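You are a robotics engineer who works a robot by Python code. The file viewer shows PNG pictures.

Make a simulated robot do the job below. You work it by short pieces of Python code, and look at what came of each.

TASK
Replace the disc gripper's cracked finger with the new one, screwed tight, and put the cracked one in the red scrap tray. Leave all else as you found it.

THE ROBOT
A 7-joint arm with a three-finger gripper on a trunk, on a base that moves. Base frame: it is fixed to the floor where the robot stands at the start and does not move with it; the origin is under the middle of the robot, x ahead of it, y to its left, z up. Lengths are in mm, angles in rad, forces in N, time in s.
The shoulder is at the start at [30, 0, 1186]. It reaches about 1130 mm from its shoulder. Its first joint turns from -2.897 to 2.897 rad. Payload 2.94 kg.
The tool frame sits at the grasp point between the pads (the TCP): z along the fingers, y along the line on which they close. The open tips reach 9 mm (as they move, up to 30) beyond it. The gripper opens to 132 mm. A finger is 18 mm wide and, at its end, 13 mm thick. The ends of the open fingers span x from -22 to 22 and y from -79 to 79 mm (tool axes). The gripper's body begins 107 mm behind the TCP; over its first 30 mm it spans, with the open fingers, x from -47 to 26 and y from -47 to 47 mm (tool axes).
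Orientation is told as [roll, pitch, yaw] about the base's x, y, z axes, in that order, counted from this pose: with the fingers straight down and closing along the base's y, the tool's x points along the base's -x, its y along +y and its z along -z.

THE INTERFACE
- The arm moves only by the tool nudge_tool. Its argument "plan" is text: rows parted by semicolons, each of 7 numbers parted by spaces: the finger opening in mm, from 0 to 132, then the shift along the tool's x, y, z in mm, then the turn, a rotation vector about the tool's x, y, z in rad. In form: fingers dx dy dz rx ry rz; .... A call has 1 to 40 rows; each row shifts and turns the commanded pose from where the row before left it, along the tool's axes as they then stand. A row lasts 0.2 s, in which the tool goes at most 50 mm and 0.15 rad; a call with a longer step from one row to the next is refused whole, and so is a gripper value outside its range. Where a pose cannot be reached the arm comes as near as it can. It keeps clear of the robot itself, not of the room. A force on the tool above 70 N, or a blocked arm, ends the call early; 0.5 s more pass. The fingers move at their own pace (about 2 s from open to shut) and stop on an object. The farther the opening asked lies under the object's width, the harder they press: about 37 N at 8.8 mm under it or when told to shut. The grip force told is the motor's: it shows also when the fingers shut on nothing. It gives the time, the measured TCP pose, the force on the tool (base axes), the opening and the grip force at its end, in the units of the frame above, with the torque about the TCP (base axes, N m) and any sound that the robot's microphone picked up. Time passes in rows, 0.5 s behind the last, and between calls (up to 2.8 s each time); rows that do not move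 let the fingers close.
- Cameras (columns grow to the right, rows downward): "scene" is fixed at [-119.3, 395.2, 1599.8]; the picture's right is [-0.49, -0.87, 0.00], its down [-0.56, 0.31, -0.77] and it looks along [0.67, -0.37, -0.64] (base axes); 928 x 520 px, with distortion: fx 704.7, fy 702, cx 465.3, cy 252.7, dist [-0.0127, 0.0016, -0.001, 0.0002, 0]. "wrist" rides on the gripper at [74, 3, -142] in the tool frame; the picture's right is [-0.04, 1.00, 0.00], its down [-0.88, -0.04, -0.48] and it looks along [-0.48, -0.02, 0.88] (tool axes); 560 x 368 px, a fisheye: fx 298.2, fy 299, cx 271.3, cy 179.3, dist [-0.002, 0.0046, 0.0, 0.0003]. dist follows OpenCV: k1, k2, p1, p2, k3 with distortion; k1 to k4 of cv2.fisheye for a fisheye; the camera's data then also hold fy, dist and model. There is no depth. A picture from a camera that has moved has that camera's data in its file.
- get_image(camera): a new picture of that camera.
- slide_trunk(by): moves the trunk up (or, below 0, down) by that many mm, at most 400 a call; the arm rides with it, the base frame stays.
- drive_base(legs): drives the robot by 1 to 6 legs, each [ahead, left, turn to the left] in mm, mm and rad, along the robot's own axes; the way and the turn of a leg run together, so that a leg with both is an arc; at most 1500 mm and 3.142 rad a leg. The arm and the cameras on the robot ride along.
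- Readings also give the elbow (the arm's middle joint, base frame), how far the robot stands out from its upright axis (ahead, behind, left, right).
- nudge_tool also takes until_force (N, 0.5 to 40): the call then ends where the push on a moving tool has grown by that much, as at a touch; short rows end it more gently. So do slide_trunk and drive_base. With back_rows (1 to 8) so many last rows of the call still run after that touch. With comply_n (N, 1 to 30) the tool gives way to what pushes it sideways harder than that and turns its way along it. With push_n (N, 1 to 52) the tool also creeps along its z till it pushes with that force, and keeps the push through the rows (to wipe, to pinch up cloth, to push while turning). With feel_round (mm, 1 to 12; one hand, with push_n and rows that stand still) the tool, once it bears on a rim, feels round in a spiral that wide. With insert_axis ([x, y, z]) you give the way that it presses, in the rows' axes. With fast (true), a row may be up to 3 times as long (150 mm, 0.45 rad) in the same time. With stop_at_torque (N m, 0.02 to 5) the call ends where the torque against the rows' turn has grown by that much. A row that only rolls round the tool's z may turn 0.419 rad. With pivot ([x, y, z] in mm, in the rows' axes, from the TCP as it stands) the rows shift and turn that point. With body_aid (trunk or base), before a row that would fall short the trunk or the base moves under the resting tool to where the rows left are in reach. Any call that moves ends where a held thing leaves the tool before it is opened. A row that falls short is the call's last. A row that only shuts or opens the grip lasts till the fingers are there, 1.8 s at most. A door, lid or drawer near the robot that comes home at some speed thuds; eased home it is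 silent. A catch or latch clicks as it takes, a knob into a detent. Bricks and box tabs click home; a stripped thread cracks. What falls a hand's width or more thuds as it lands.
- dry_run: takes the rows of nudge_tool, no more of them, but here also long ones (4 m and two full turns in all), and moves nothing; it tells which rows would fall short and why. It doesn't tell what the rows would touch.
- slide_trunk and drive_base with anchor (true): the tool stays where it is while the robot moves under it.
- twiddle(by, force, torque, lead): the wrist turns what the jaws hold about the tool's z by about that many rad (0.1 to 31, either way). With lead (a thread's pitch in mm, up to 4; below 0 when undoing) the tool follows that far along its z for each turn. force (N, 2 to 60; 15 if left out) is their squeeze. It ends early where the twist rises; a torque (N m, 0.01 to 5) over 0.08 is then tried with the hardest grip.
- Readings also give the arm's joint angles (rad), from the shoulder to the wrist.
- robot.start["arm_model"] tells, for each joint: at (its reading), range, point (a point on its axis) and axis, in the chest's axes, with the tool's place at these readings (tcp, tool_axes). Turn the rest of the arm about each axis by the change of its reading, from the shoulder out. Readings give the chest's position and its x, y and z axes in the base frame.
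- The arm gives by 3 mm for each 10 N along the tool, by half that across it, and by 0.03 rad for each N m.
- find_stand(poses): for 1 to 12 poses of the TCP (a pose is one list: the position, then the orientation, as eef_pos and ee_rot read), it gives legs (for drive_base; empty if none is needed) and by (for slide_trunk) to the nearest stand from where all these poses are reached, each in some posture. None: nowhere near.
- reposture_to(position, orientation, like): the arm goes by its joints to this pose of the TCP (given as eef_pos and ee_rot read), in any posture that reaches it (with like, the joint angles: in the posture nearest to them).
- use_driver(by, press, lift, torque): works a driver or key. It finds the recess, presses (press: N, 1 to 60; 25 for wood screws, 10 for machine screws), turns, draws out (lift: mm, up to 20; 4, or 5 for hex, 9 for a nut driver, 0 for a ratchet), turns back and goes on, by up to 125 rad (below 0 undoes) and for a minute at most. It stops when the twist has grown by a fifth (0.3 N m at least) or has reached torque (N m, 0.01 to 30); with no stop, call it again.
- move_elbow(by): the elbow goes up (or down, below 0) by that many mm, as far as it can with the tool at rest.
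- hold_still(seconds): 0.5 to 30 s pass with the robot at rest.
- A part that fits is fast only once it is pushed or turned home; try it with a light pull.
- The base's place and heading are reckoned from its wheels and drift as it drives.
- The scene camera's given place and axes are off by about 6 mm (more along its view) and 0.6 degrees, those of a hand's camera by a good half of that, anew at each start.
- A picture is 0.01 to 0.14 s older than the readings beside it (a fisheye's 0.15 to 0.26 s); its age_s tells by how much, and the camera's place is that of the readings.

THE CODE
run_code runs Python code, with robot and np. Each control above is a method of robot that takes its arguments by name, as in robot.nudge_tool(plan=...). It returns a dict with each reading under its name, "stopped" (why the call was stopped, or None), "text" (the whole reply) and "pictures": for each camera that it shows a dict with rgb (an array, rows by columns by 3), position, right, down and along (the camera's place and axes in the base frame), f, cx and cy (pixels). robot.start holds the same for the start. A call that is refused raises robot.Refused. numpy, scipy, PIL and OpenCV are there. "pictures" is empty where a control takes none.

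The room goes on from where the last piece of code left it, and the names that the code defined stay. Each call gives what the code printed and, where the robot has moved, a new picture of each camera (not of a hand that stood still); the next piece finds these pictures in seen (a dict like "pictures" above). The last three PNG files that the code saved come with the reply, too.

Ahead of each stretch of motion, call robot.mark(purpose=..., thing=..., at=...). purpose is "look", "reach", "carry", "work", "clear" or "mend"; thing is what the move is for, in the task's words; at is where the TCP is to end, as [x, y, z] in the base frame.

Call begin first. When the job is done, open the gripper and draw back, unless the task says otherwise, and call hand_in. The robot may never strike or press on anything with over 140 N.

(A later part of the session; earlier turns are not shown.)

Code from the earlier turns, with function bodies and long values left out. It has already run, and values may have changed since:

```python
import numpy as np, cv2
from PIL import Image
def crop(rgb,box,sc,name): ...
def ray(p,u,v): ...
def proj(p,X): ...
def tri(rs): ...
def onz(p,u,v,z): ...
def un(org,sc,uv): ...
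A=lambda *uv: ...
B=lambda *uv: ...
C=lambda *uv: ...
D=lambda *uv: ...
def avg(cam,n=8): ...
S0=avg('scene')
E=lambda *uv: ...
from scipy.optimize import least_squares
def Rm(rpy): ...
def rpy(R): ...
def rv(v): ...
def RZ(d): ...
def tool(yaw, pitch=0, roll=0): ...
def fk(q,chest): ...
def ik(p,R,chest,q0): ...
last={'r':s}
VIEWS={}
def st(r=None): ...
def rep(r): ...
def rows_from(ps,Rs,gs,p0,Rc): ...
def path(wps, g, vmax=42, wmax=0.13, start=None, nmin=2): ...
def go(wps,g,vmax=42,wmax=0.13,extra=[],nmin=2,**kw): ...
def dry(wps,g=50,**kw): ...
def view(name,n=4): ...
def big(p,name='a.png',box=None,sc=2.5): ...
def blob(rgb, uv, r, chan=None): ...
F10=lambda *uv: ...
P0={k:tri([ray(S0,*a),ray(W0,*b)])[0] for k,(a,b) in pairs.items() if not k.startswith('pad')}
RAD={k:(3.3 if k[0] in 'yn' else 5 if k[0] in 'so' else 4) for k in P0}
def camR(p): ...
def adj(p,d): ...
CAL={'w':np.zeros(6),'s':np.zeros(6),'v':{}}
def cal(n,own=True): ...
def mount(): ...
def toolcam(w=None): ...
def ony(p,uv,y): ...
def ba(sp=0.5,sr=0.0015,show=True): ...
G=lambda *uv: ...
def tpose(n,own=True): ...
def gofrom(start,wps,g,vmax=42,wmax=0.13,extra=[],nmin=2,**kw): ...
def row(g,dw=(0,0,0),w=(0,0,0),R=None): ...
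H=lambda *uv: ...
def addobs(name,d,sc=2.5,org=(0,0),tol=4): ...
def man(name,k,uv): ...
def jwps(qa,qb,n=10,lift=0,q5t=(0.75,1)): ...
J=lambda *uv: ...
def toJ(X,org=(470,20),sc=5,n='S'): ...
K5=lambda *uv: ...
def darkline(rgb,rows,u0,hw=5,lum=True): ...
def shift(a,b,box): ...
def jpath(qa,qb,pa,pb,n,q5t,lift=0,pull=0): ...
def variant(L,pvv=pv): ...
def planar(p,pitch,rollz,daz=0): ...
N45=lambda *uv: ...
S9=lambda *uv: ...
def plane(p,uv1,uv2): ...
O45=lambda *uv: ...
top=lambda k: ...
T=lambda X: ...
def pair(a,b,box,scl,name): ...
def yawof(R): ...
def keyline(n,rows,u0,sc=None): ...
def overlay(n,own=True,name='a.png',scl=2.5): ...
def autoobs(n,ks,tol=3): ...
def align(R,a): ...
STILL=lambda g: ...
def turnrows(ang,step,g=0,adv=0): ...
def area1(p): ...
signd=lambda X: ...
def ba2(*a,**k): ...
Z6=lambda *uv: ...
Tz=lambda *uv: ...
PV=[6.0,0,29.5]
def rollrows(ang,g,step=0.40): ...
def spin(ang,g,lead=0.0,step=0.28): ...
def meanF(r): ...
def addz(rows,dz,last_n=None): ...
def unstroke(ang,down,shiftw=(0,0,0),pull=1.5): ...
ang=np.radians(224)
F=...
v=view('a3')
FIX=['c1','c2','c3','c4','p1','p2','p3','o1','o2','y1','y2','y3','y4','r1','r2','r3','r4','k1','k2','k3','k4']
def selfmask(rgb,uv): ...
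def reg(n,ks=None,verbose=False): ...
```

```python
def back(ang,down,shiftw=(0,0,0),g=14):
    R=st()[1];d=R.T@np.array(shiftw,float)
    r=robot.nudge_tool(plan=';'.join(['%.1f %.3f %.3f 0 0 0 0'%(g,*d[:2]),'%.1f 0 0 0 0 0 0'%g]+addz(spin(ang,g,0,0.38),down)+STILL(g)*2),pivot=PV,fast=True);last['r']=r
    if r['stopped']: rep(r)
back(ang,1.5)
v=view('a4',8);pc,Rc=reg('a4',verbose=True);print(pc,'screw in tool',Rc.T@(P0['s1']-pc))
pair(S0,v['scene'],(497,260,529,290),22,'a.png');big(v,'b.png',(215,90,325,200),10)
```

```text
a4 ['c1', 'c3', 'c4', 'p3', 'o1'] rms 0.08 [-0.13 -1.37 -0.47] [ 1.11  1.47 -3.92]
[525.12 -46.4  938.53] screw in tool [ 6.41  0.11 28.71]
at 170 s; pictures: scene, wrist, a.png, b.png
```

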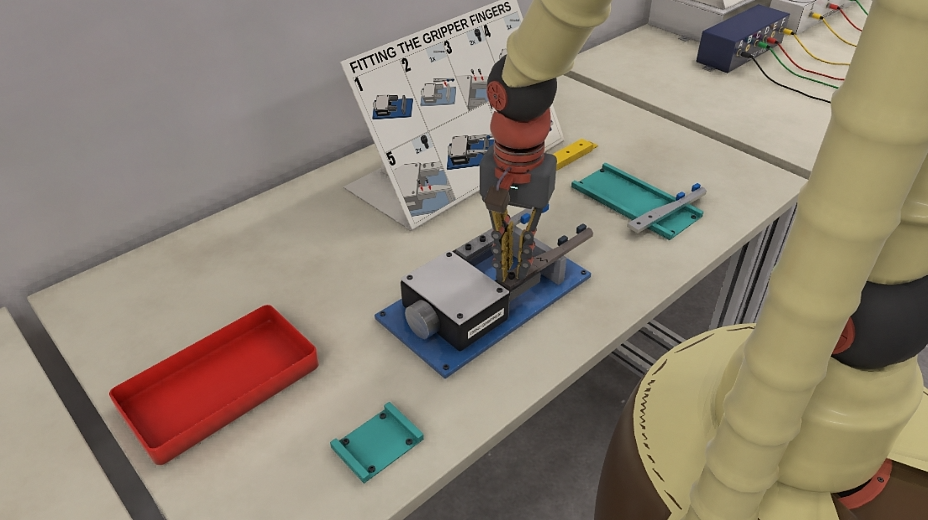

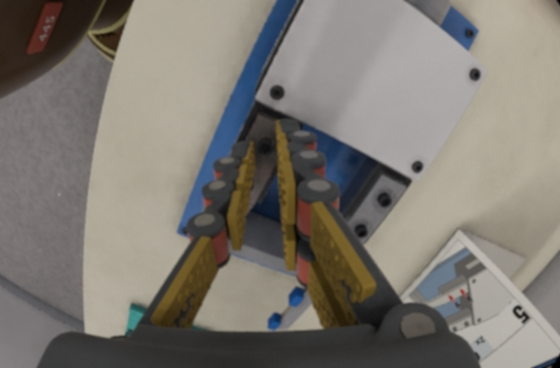

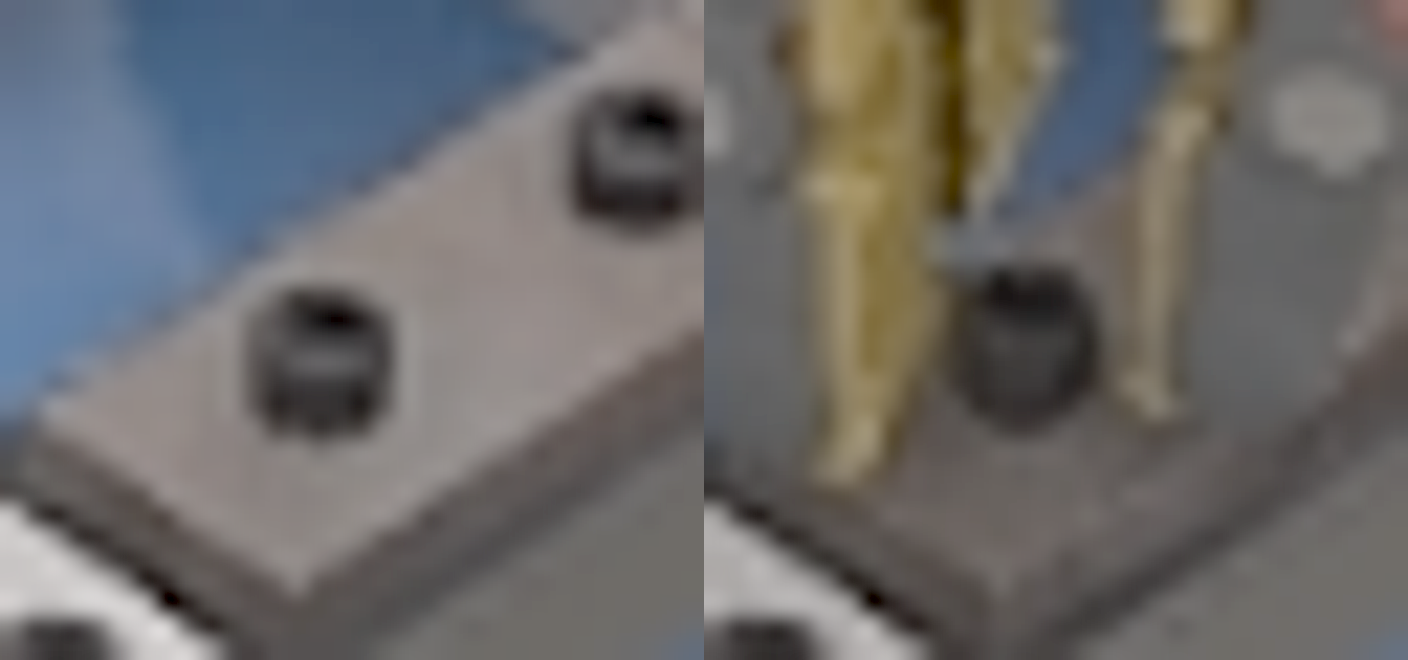

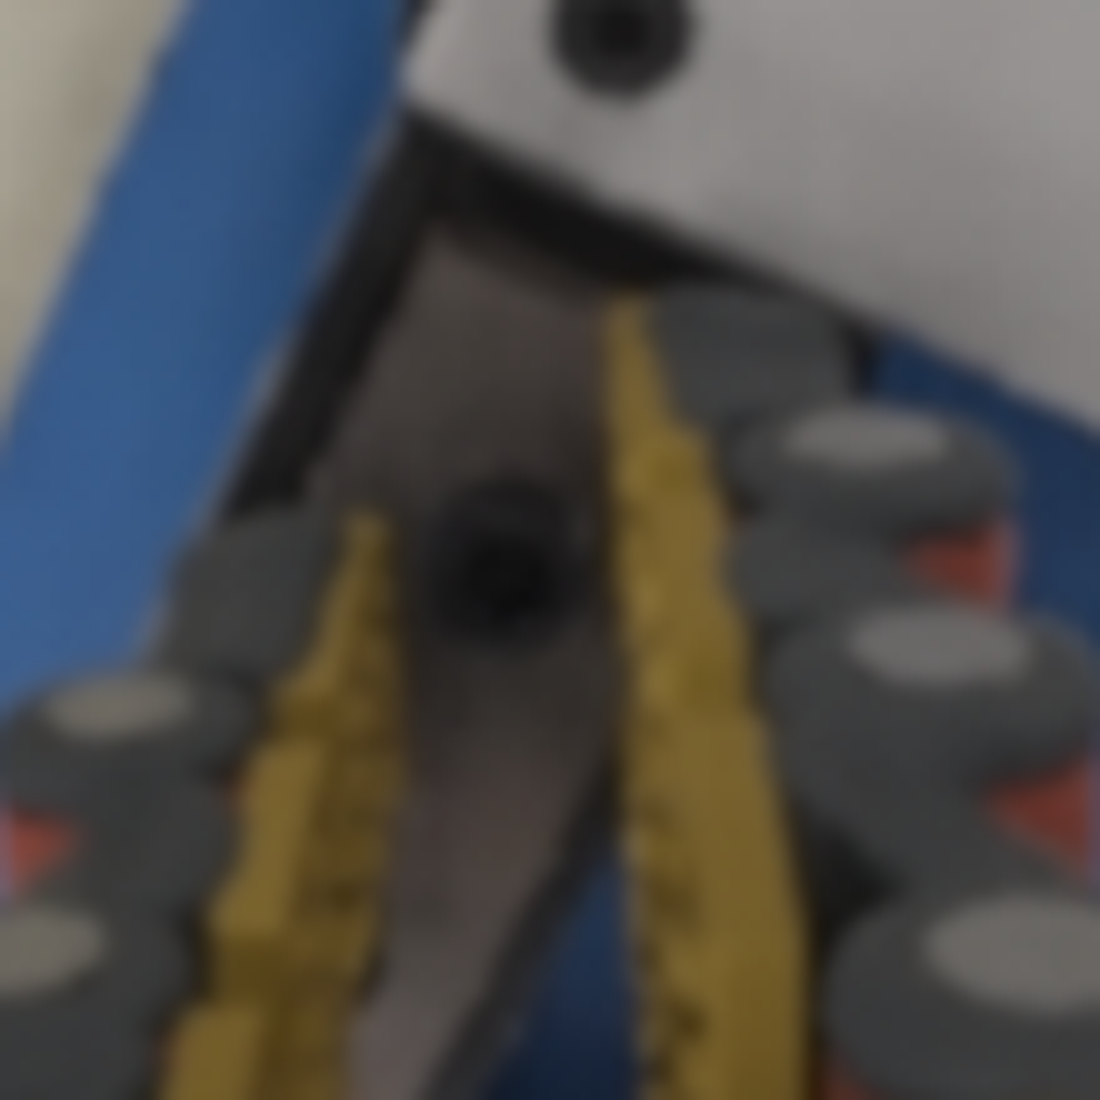

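```python
def fwd(ang,key,ztcp,pull=2.5,lead=0.8,g=5,tq=0.3):
    v=view('tmp',3);pc,Rc=reg('tmp');X=np.r_[P0[key][:2],ztcp-29.5];d=Rc.T@(X-pc)-np.array([6.2,0,29.5])
    if np.abs(d).max()>2.5: print('big correction',d);return None
    rows=(['14 %.3f %.3f %.3f 0 0 0'%tuple(d)] if np.abs(d).max()>0.3 else [])+STILL(g)*2+addz(spin(ang,g,lead),-pull,5)+STILL(g)*4
    r=robot.nudge_tool(plan=';'.join(rows),pivot=PV,fast=True,stop_at_torque=tq);last['r']=r
    F=meanF(r);print(r['time_s'],'corr',d,r['eef_pos'],round(yawof(st()[1]),1),'F',F,'Mz',r['moment'][2],'w',r['grip_width'],r['stopped'],[l for l in r['text'].split('\n') if 'sound' in l or 'hear' in l])
    return None if r['stopped'] else F
rise=1.5
F=fwd(-ang,'s1',938.9+max(0,rise-1.5));rise+=0.5
```

```text
174.7 corr [ 0.21  0.11 -0.37] [515.9, -42.4, 940.4] 175.4 F [-0.03  0.91 -1.08] Mz 0.0 w 8.3 None []
at 175 s; pictures: scene, wrist
```

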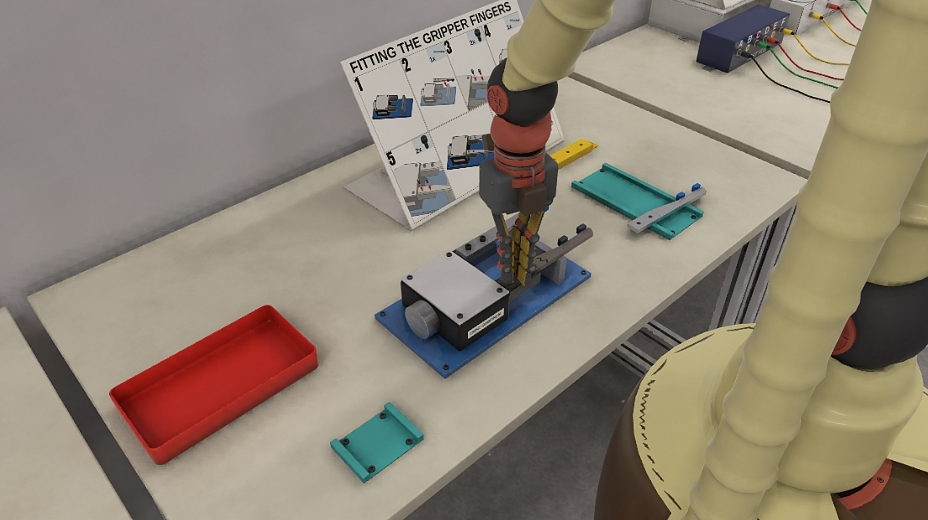

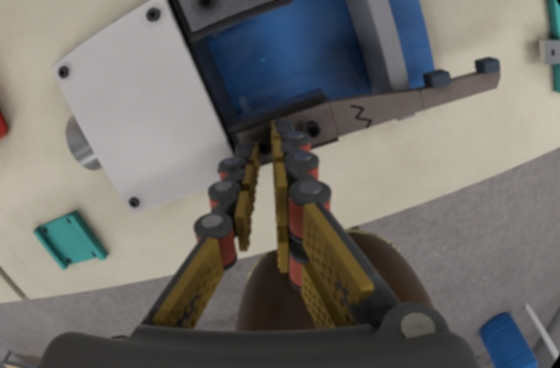

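```python
v=view('a5',8);pc,Rc=reg('a5',['c2','c3','c4','o1','k2','k1'],True);print(pc,Rc.T@(P0['s1']-pc))
def pairw(a,b,box,scl,name,gam=0.45):
    A=Image.fromarray(a['rgb']).crop(box);B=Image.fromarray(b['rgb']).crop(box);W=Image.new('RGB',(A.width*2*scl,A.height*scl))
    W.paste(A.resize((A.width*scl,A.height*scl),Image.BICUBIC),(0,0));W.paste(B.resize((A.width*scl,A.height*scl),Image.BICUBIC),(A.width*scl,0))
    W=W.point(lambda x:min(255,int(300*(x/255)**gam)));W.save(name)
pairw(VIEWS['a2'],v,(245,115,290,170),15,'a.png');pairw(VIEWS['a2']['scene'],v['scene'],(497,255,532,295),20,'b.png',0.6)
```

```text
a5 ['c2', 'c3', 'c4', 'k2'] rms 0.07 [ 0.7  -0.07 -0.11] [-0.29  0.32 -2.63]
[514.94 -41.06 940.26] [ 6.01 -0.04 30.42]
at 175 s; pictures: a.png, b.png
```

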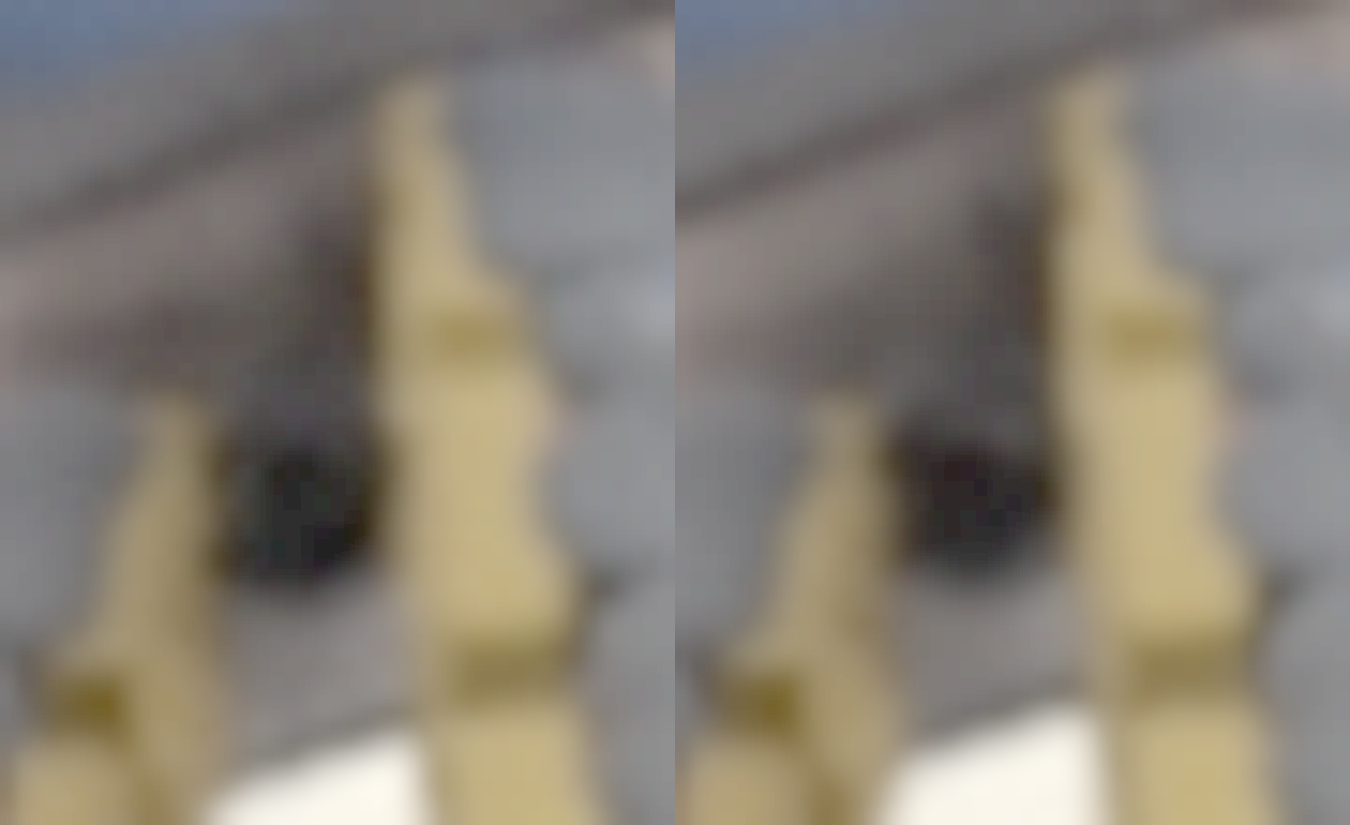

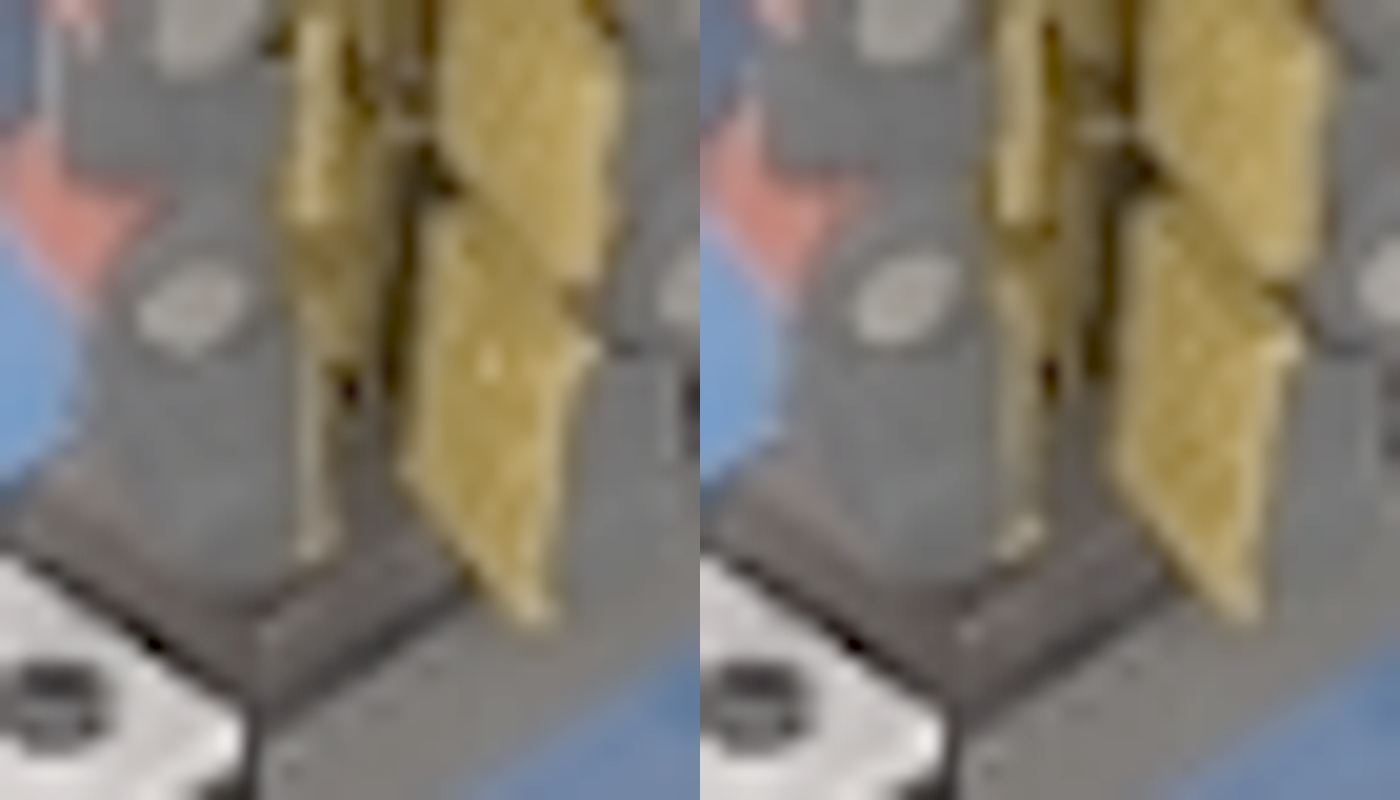

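```python
pull=2.5
for i in range(3):
    back(ang,pull-0.9);pull=4.0
    F=fwd(-ang,'s1',938.9+max(0,rise-1.7),pull);rise+=0.5
    if F is None or F[2]>-1.8: break
v=view('a6',8);pc,Rc=reg('a6',['c2','c3','c4','o1','k2','k1'],True);print(pc,rise)
pairw(VIEWS['a2'],v,(245,115,290,170),15,'a.png');pairw(VIEWS['a2']['scene'],v['scene'],(497,255,532,295),20,'b.png',0.6)
```

```text
184.0 corr [ 0.31 -0.07  0.79] [516.7, -40.9, 940.3] 175.4 F [-0.44  0.04 -7.12] Mz -0.01 w 8.4 None []
194.4 corr [-0.97  0.53  0.97] [516.8, -41.3, 940.3] 175.5 F [-1.46  0.61 -6.76] Mz 0.01 w 8.5 None []
204.7 corr [ 0.1  -0.35  1.34] [517.4, -41.5, 942.8] 175.4 F [-0.22  0.01 -0.21] Mz -0.01 w 9.3 None []
a6 ['c2', 'c3', 'c4'] rms 0.06 [-0.1  -0.18 -0.47] [ 1.88 -0.05 -2.06]
[515.41 -40.91 943.89] 3.5
at 205 s; pictures: scene, wrist, a.png, b.png
```

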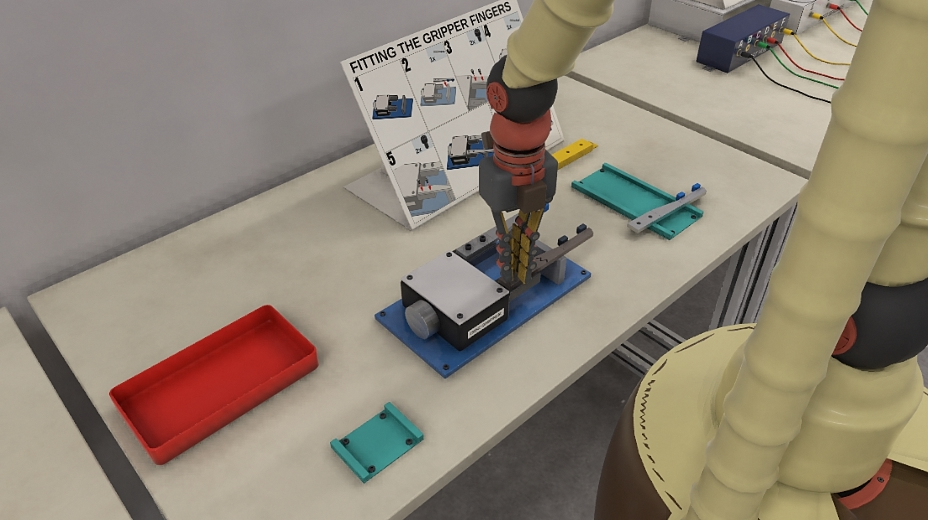

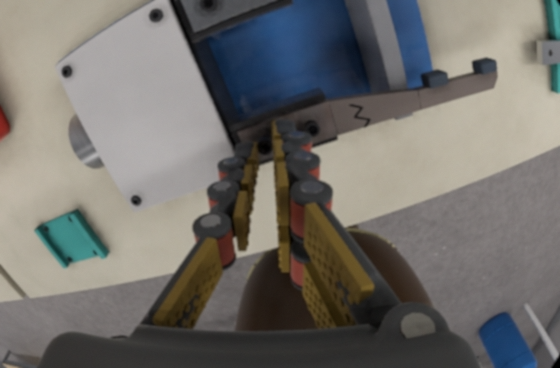

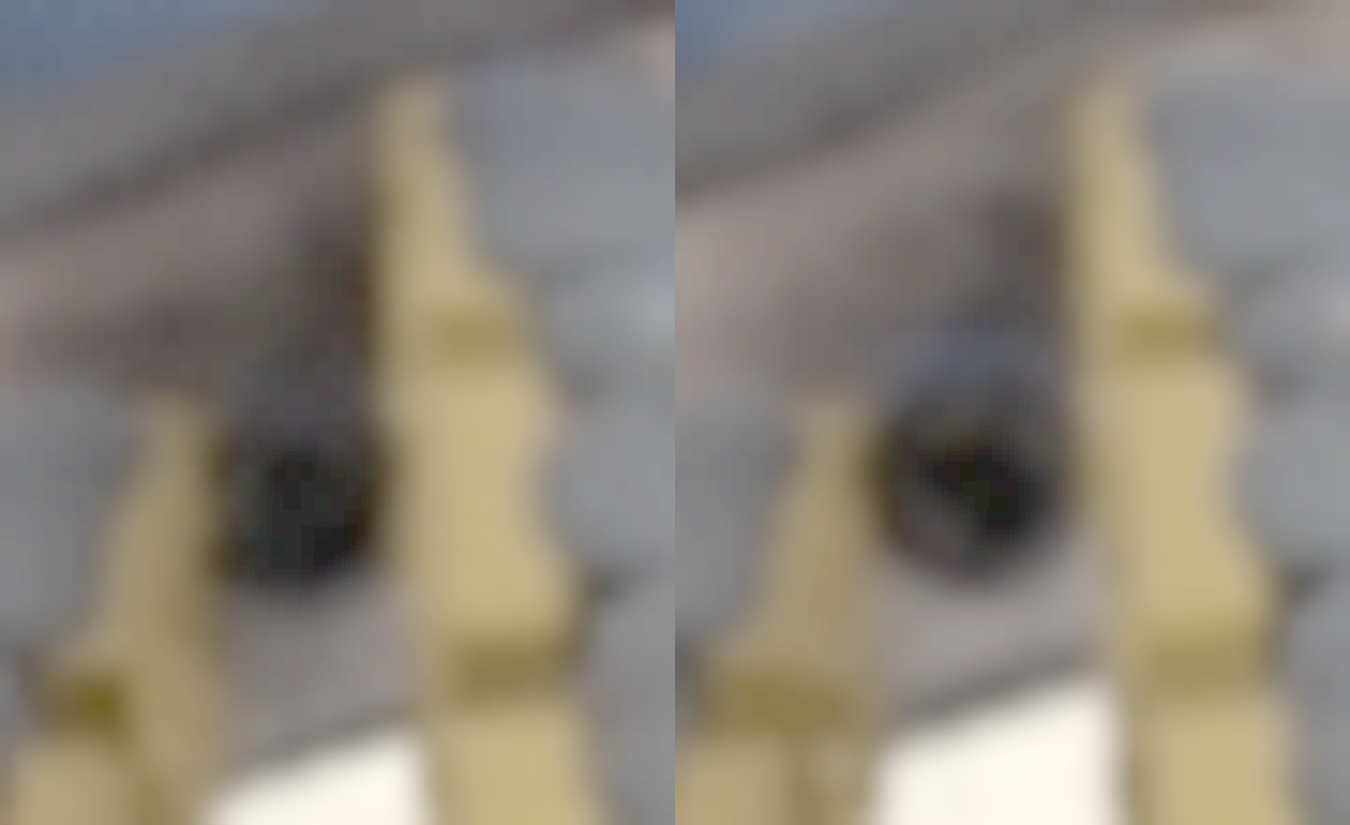

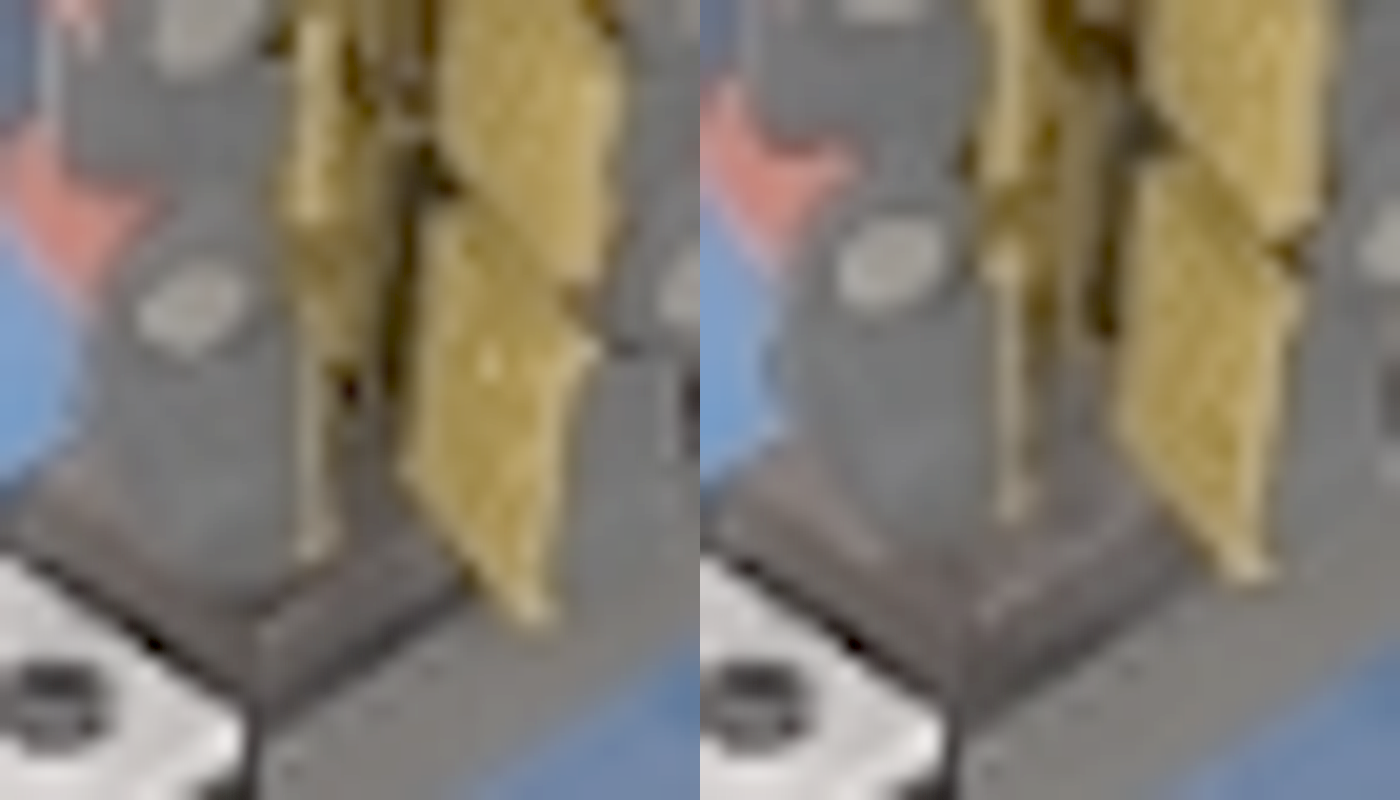

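```python
robot.mark(purpose='carry',thing='inner screw of the cracked finger',at=list(pc+[0,0,22]))
r=rep(robot.nudge_tool(plan=';'.join(['5 0 0 -2 0 0 0','5 0 0 -4 0 0 0','5 0 0 -5 0 0 0','5 0 0 -5 0 0 0','5 0 0 -4 0 0 0','5 0 0 -2 0 0 0']+STILL(5)),until_force=5))
v=view('a7',8);pc,Rc=reg('a7',['c2','c3','c4','o1','k2','k1'],True);print(pc)
pairw(VIEWS['a6'],v,(245,115,290,170),15,'a.png');pairw(VIEWS['a6']['scene'],v['scene'],(497,245,532,290),20,'b.png',0.6)
```

```text
t 206.3 pos [516.6, -41.5, 965.6] rot [0.004, 0.0, 3.062] F [0.3, 0.2, 0.8] M [0.01, 0.01, -0.02] w 9.3 gf 18.4 stop None
   | joints allow a turn about the tool's z of: [5.76, 0.0]
a7 ['c2', 'c3', 'c4'] rms 0.08 [-0.26 -0.37  0.75] [ 2.24  0.62 -1.6 ]
[515.37 -41.27 965.14]
at 206 s; pictures: scene, wrist, a.png, b.png
```

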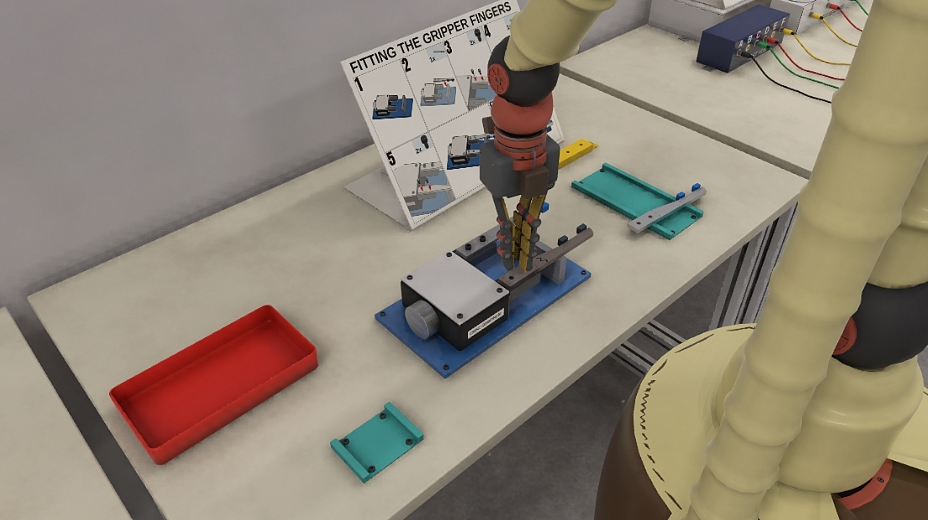

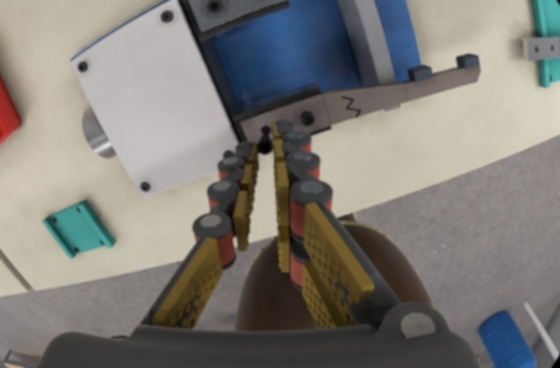

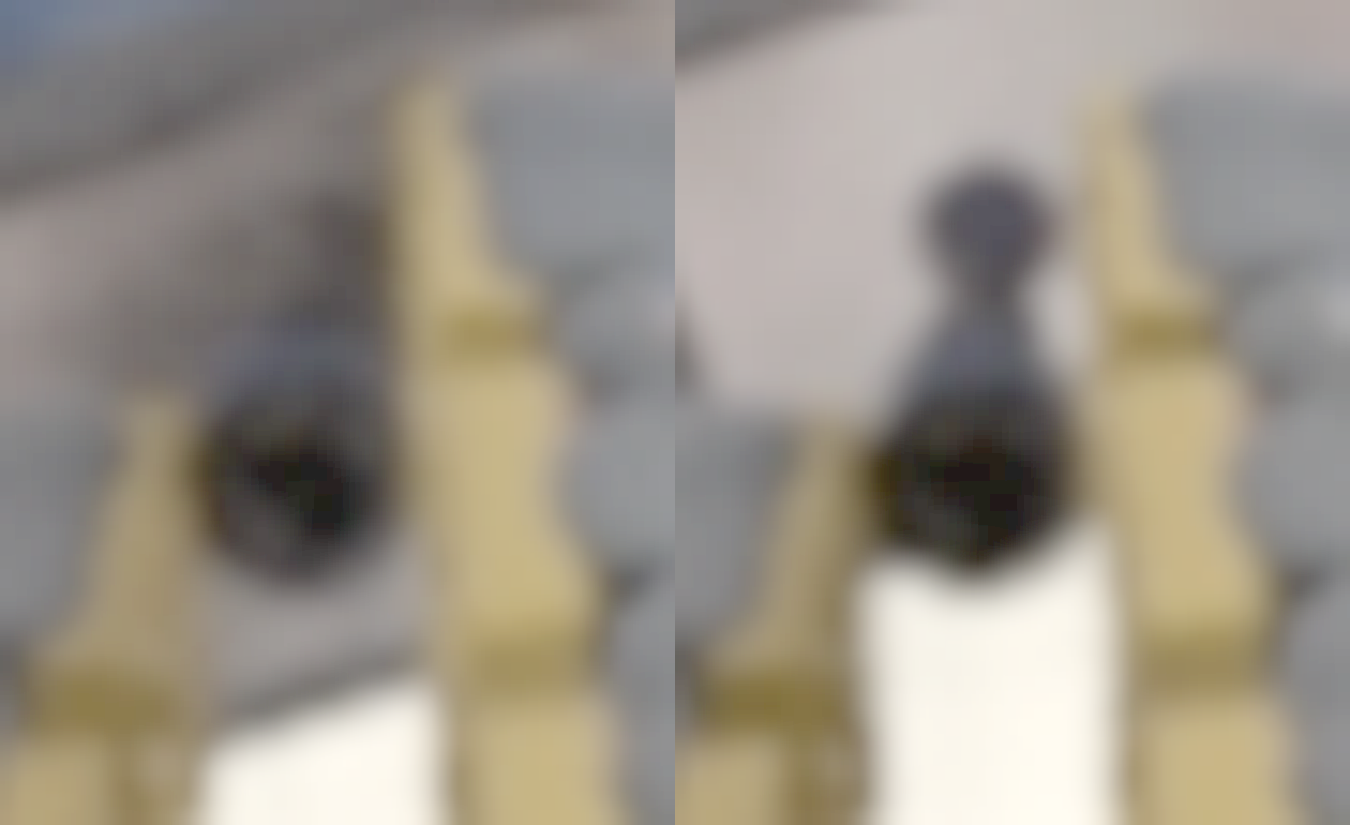

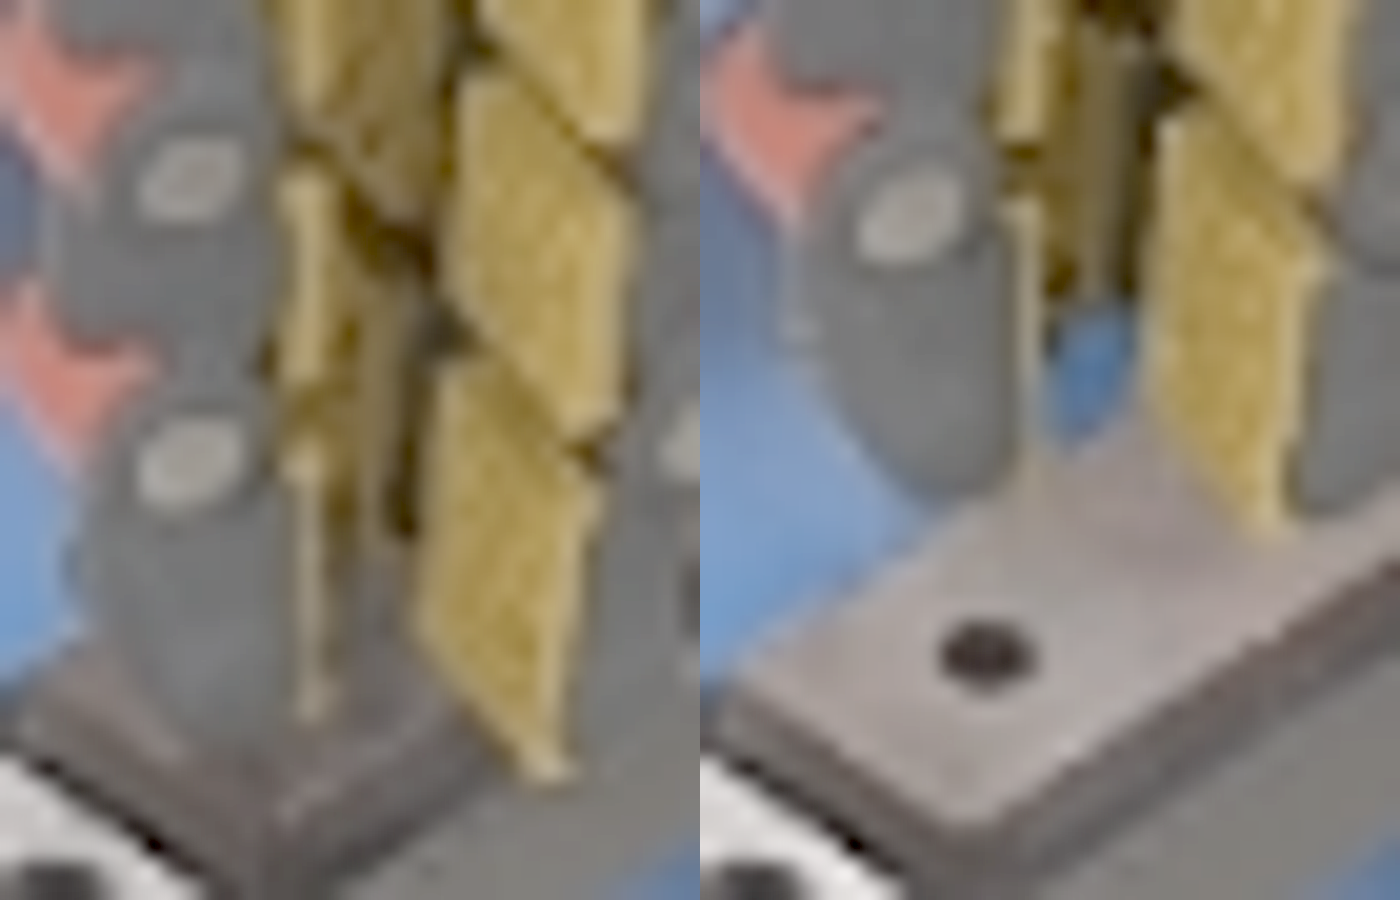

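```python
ST=np.array([5.7,0,42.])
Re=tool(-10);pe=P0['y4']+[0,0,5]-Re@ST
robot.mark(purpose='carry',thing='inner screw of the cracked finger',at=list(pe))
gofrom((pc,Rc),[(np.array([560,-100,1000.]),tool(140)),(np.array([680,-270,1005.]),tool(75)),(np.array([800,-390,970.]),tool(10)),(pe+[0,0,20],Re),(pe,Re)],5,wmax=0.134,extra=STILL(5)*2)
v=view('b1',8);pc,Rc=reg('b1',None,True);print(pc,Rc.T@(P0['y4']-pc));big(v,'a.png',(215,90,325,200),10);big(v['scene'],'b.png',(555,115,610,170),16)
```

```text
t 213.1 pos [846.3, -409.9, 900.5] rot [0.001, -0.001, -0.175] F [-0.1, 0.3, -0.7] M [0.01, -0.04, 0.03] w 9.3 gf 18.8 stop None
   | mean force: [0.11, -0.21, -0.27]
   | joints allow a turn about the tool's z of: [3.142, -2.793]
b1 ['y2', 'y3'] rms 0.05 [-0.06 -0.62 -0.17] [ 0.91  0.11 -0.84]
[ 845.36 -410.54  900.88] [ 6.79  1.74 45.32]
at 213 s; pictures: scene, wrist, a.png, b.png
```

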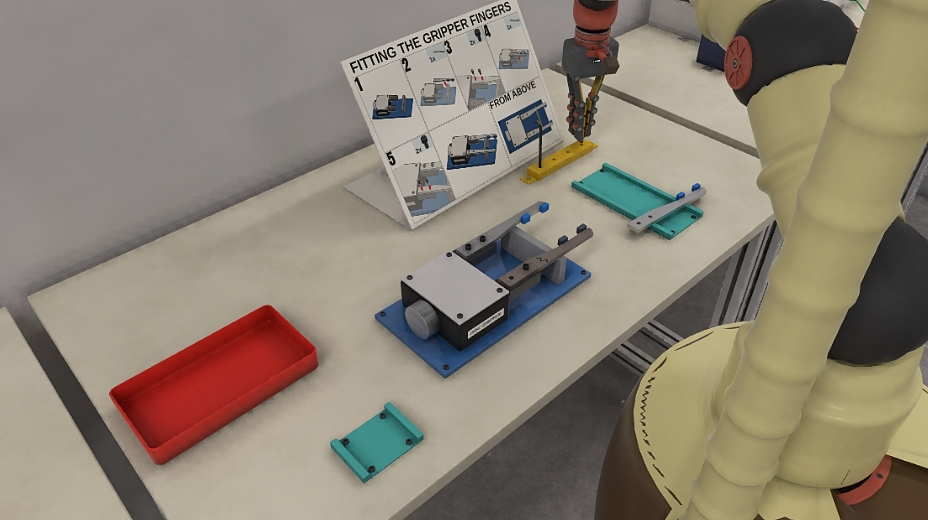

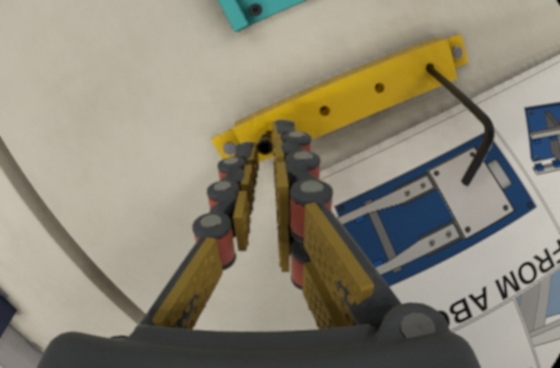

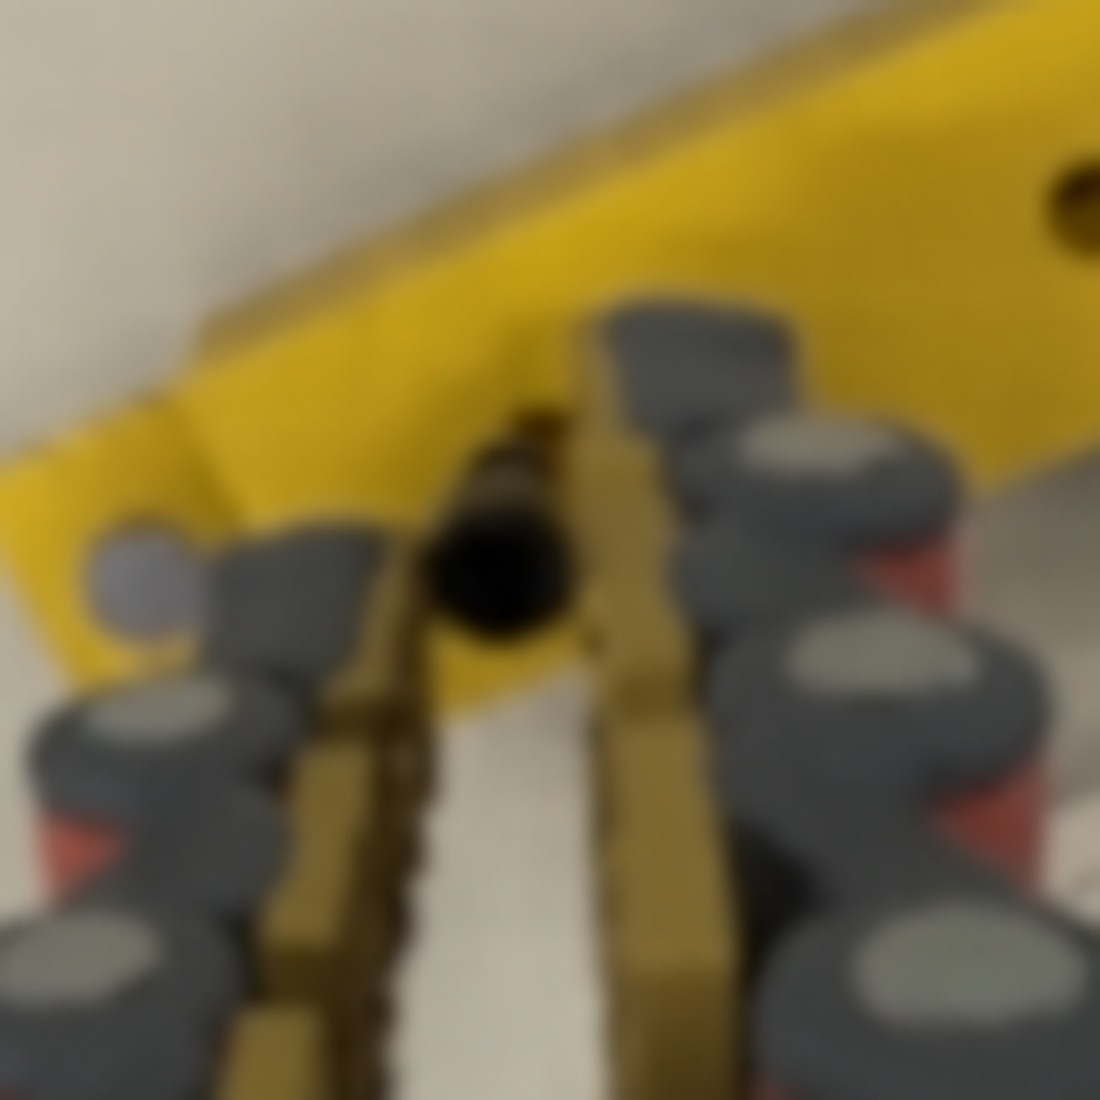

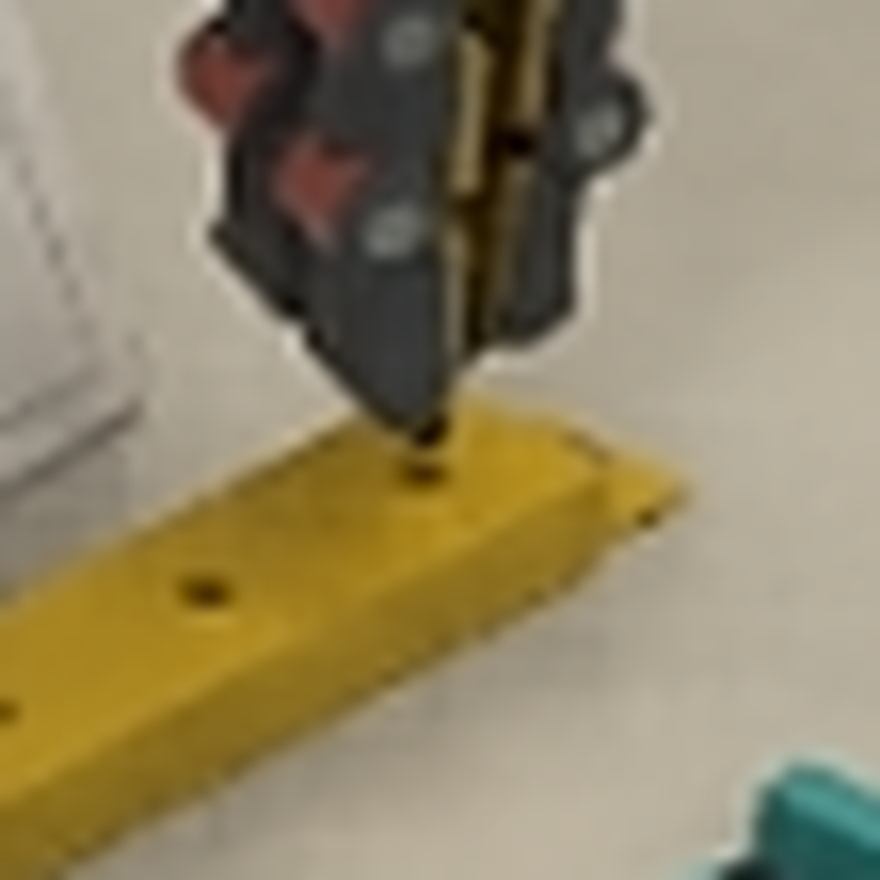

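```python
pc,Rc=reg('b1',['y2','y3','r3'],True)
W10=lambda *uv:un((215,90),10,uv);toW=lambda X,n:toJ(X,(215,90),10,n)
print('hole px',toW(P0['y4'],'b1'),'ST px',toW(pc+Rc@ST,'b1'),'head top',toW(pc+Rc@[5.7,0,25],'b1'),Rc.T@(P0['y4']-pc))
X,e=tri([ray(cal('b1'),*W10(508,480)),ray(cal('S'),*un((555,115),16,(428,430)))]);print(Rc.T@(X-pc),e)
print('scene px',toJ([P0['y4'],pc+Rc@ST,pc+Rc@[5.7,0,40]],(555,115),16))
pairw(VIEWS['a7'],v,(250,122,285,162),20,'a.png')
```

```text
b1 ['y2', 'y3'] rms 0.05 [-0.06 -0.62 -0.17] [ 0.91  0.11 -0.84]
hole px [[538.43 451.23]] ST px [[511.84 485.33]] head top [[506.04 585.36]] [ 6.79  1.74 45.32]
[ 6.72  0.36 39.22] [0.6, 0.6]
scene px [[418.05 476.22]
 [429.45 446.44]
 [431.08 432.48]]
at 213 s; pictures: a.png
```

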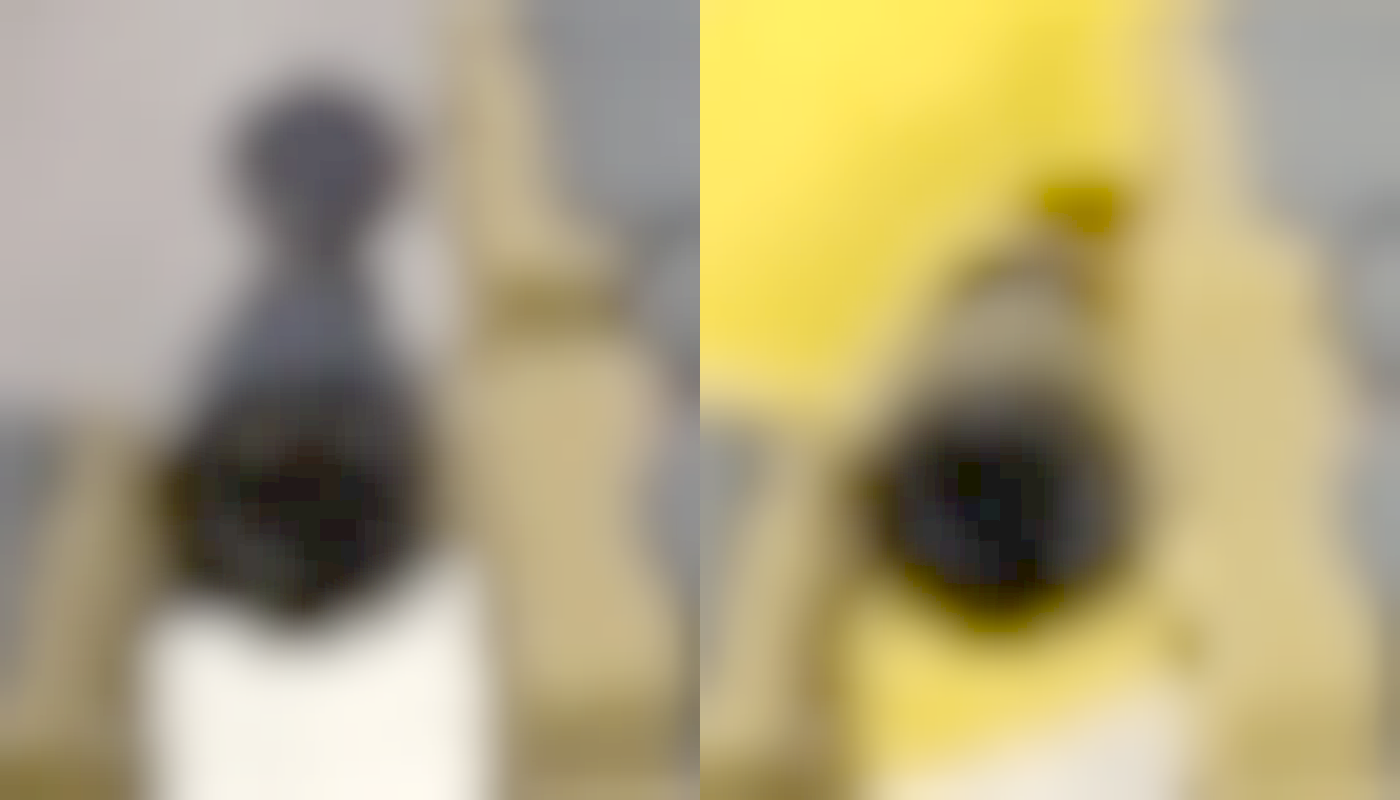

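```python
robot.mark(purpose='carry',thing='inner screw of the cracked finger',at=list(pc+[0,2,-15]))
rows=['5 0.1 1.8 1.5 0 0 0','5 0 0 1.5 0 0 0']+['5 0 0 1.2 0 0 0']*3+['5 0 0 2.5 0 0 0']*2+['5 0 0 1.0 0 0 0']*7
r=rep(robot.nudge_tool(plan=';'.join(rows),until_force=3))
v=view('b2',8);pc,Rc=reg('b2',['y2','y3'],True);print(pc,Rc.T@(P0['y4']-pc));big(v,'a.png',(215,90,325,200),10);big(v['scene'],'b.png',(555,115,610,170),16)
```

```text
t 214.9 pos [845.7, -407.7, 895.5] rot [0.001, 0.001, -0.175] F [1.0, 0.3, 0.4] M [0.01, 0.05, 0.01] w 9.3 gf 18.4 stop stopped in row 7: the force on the tool changed by as much as was asked; the commanded pose now lies on the row's line, as far along as the tool got
   | joints allow a turn about the tool's z of: [3.142, -2.793]
   | stopped in row 7: the force on the tool changed by as much as was asked; the commanded pose now lies on the row's line, as far along as the tool got
b2 ['y2', 'y3'] rms 0.09 [ 1.05 -0.16  0.42] [0.05 0.91 0.3 ]
[ 844.98 -407.2   896.36] [ 5.78 -1.62 40.8 ]
at 215 s; pictures: scene, wrist, a.png, b.png
```

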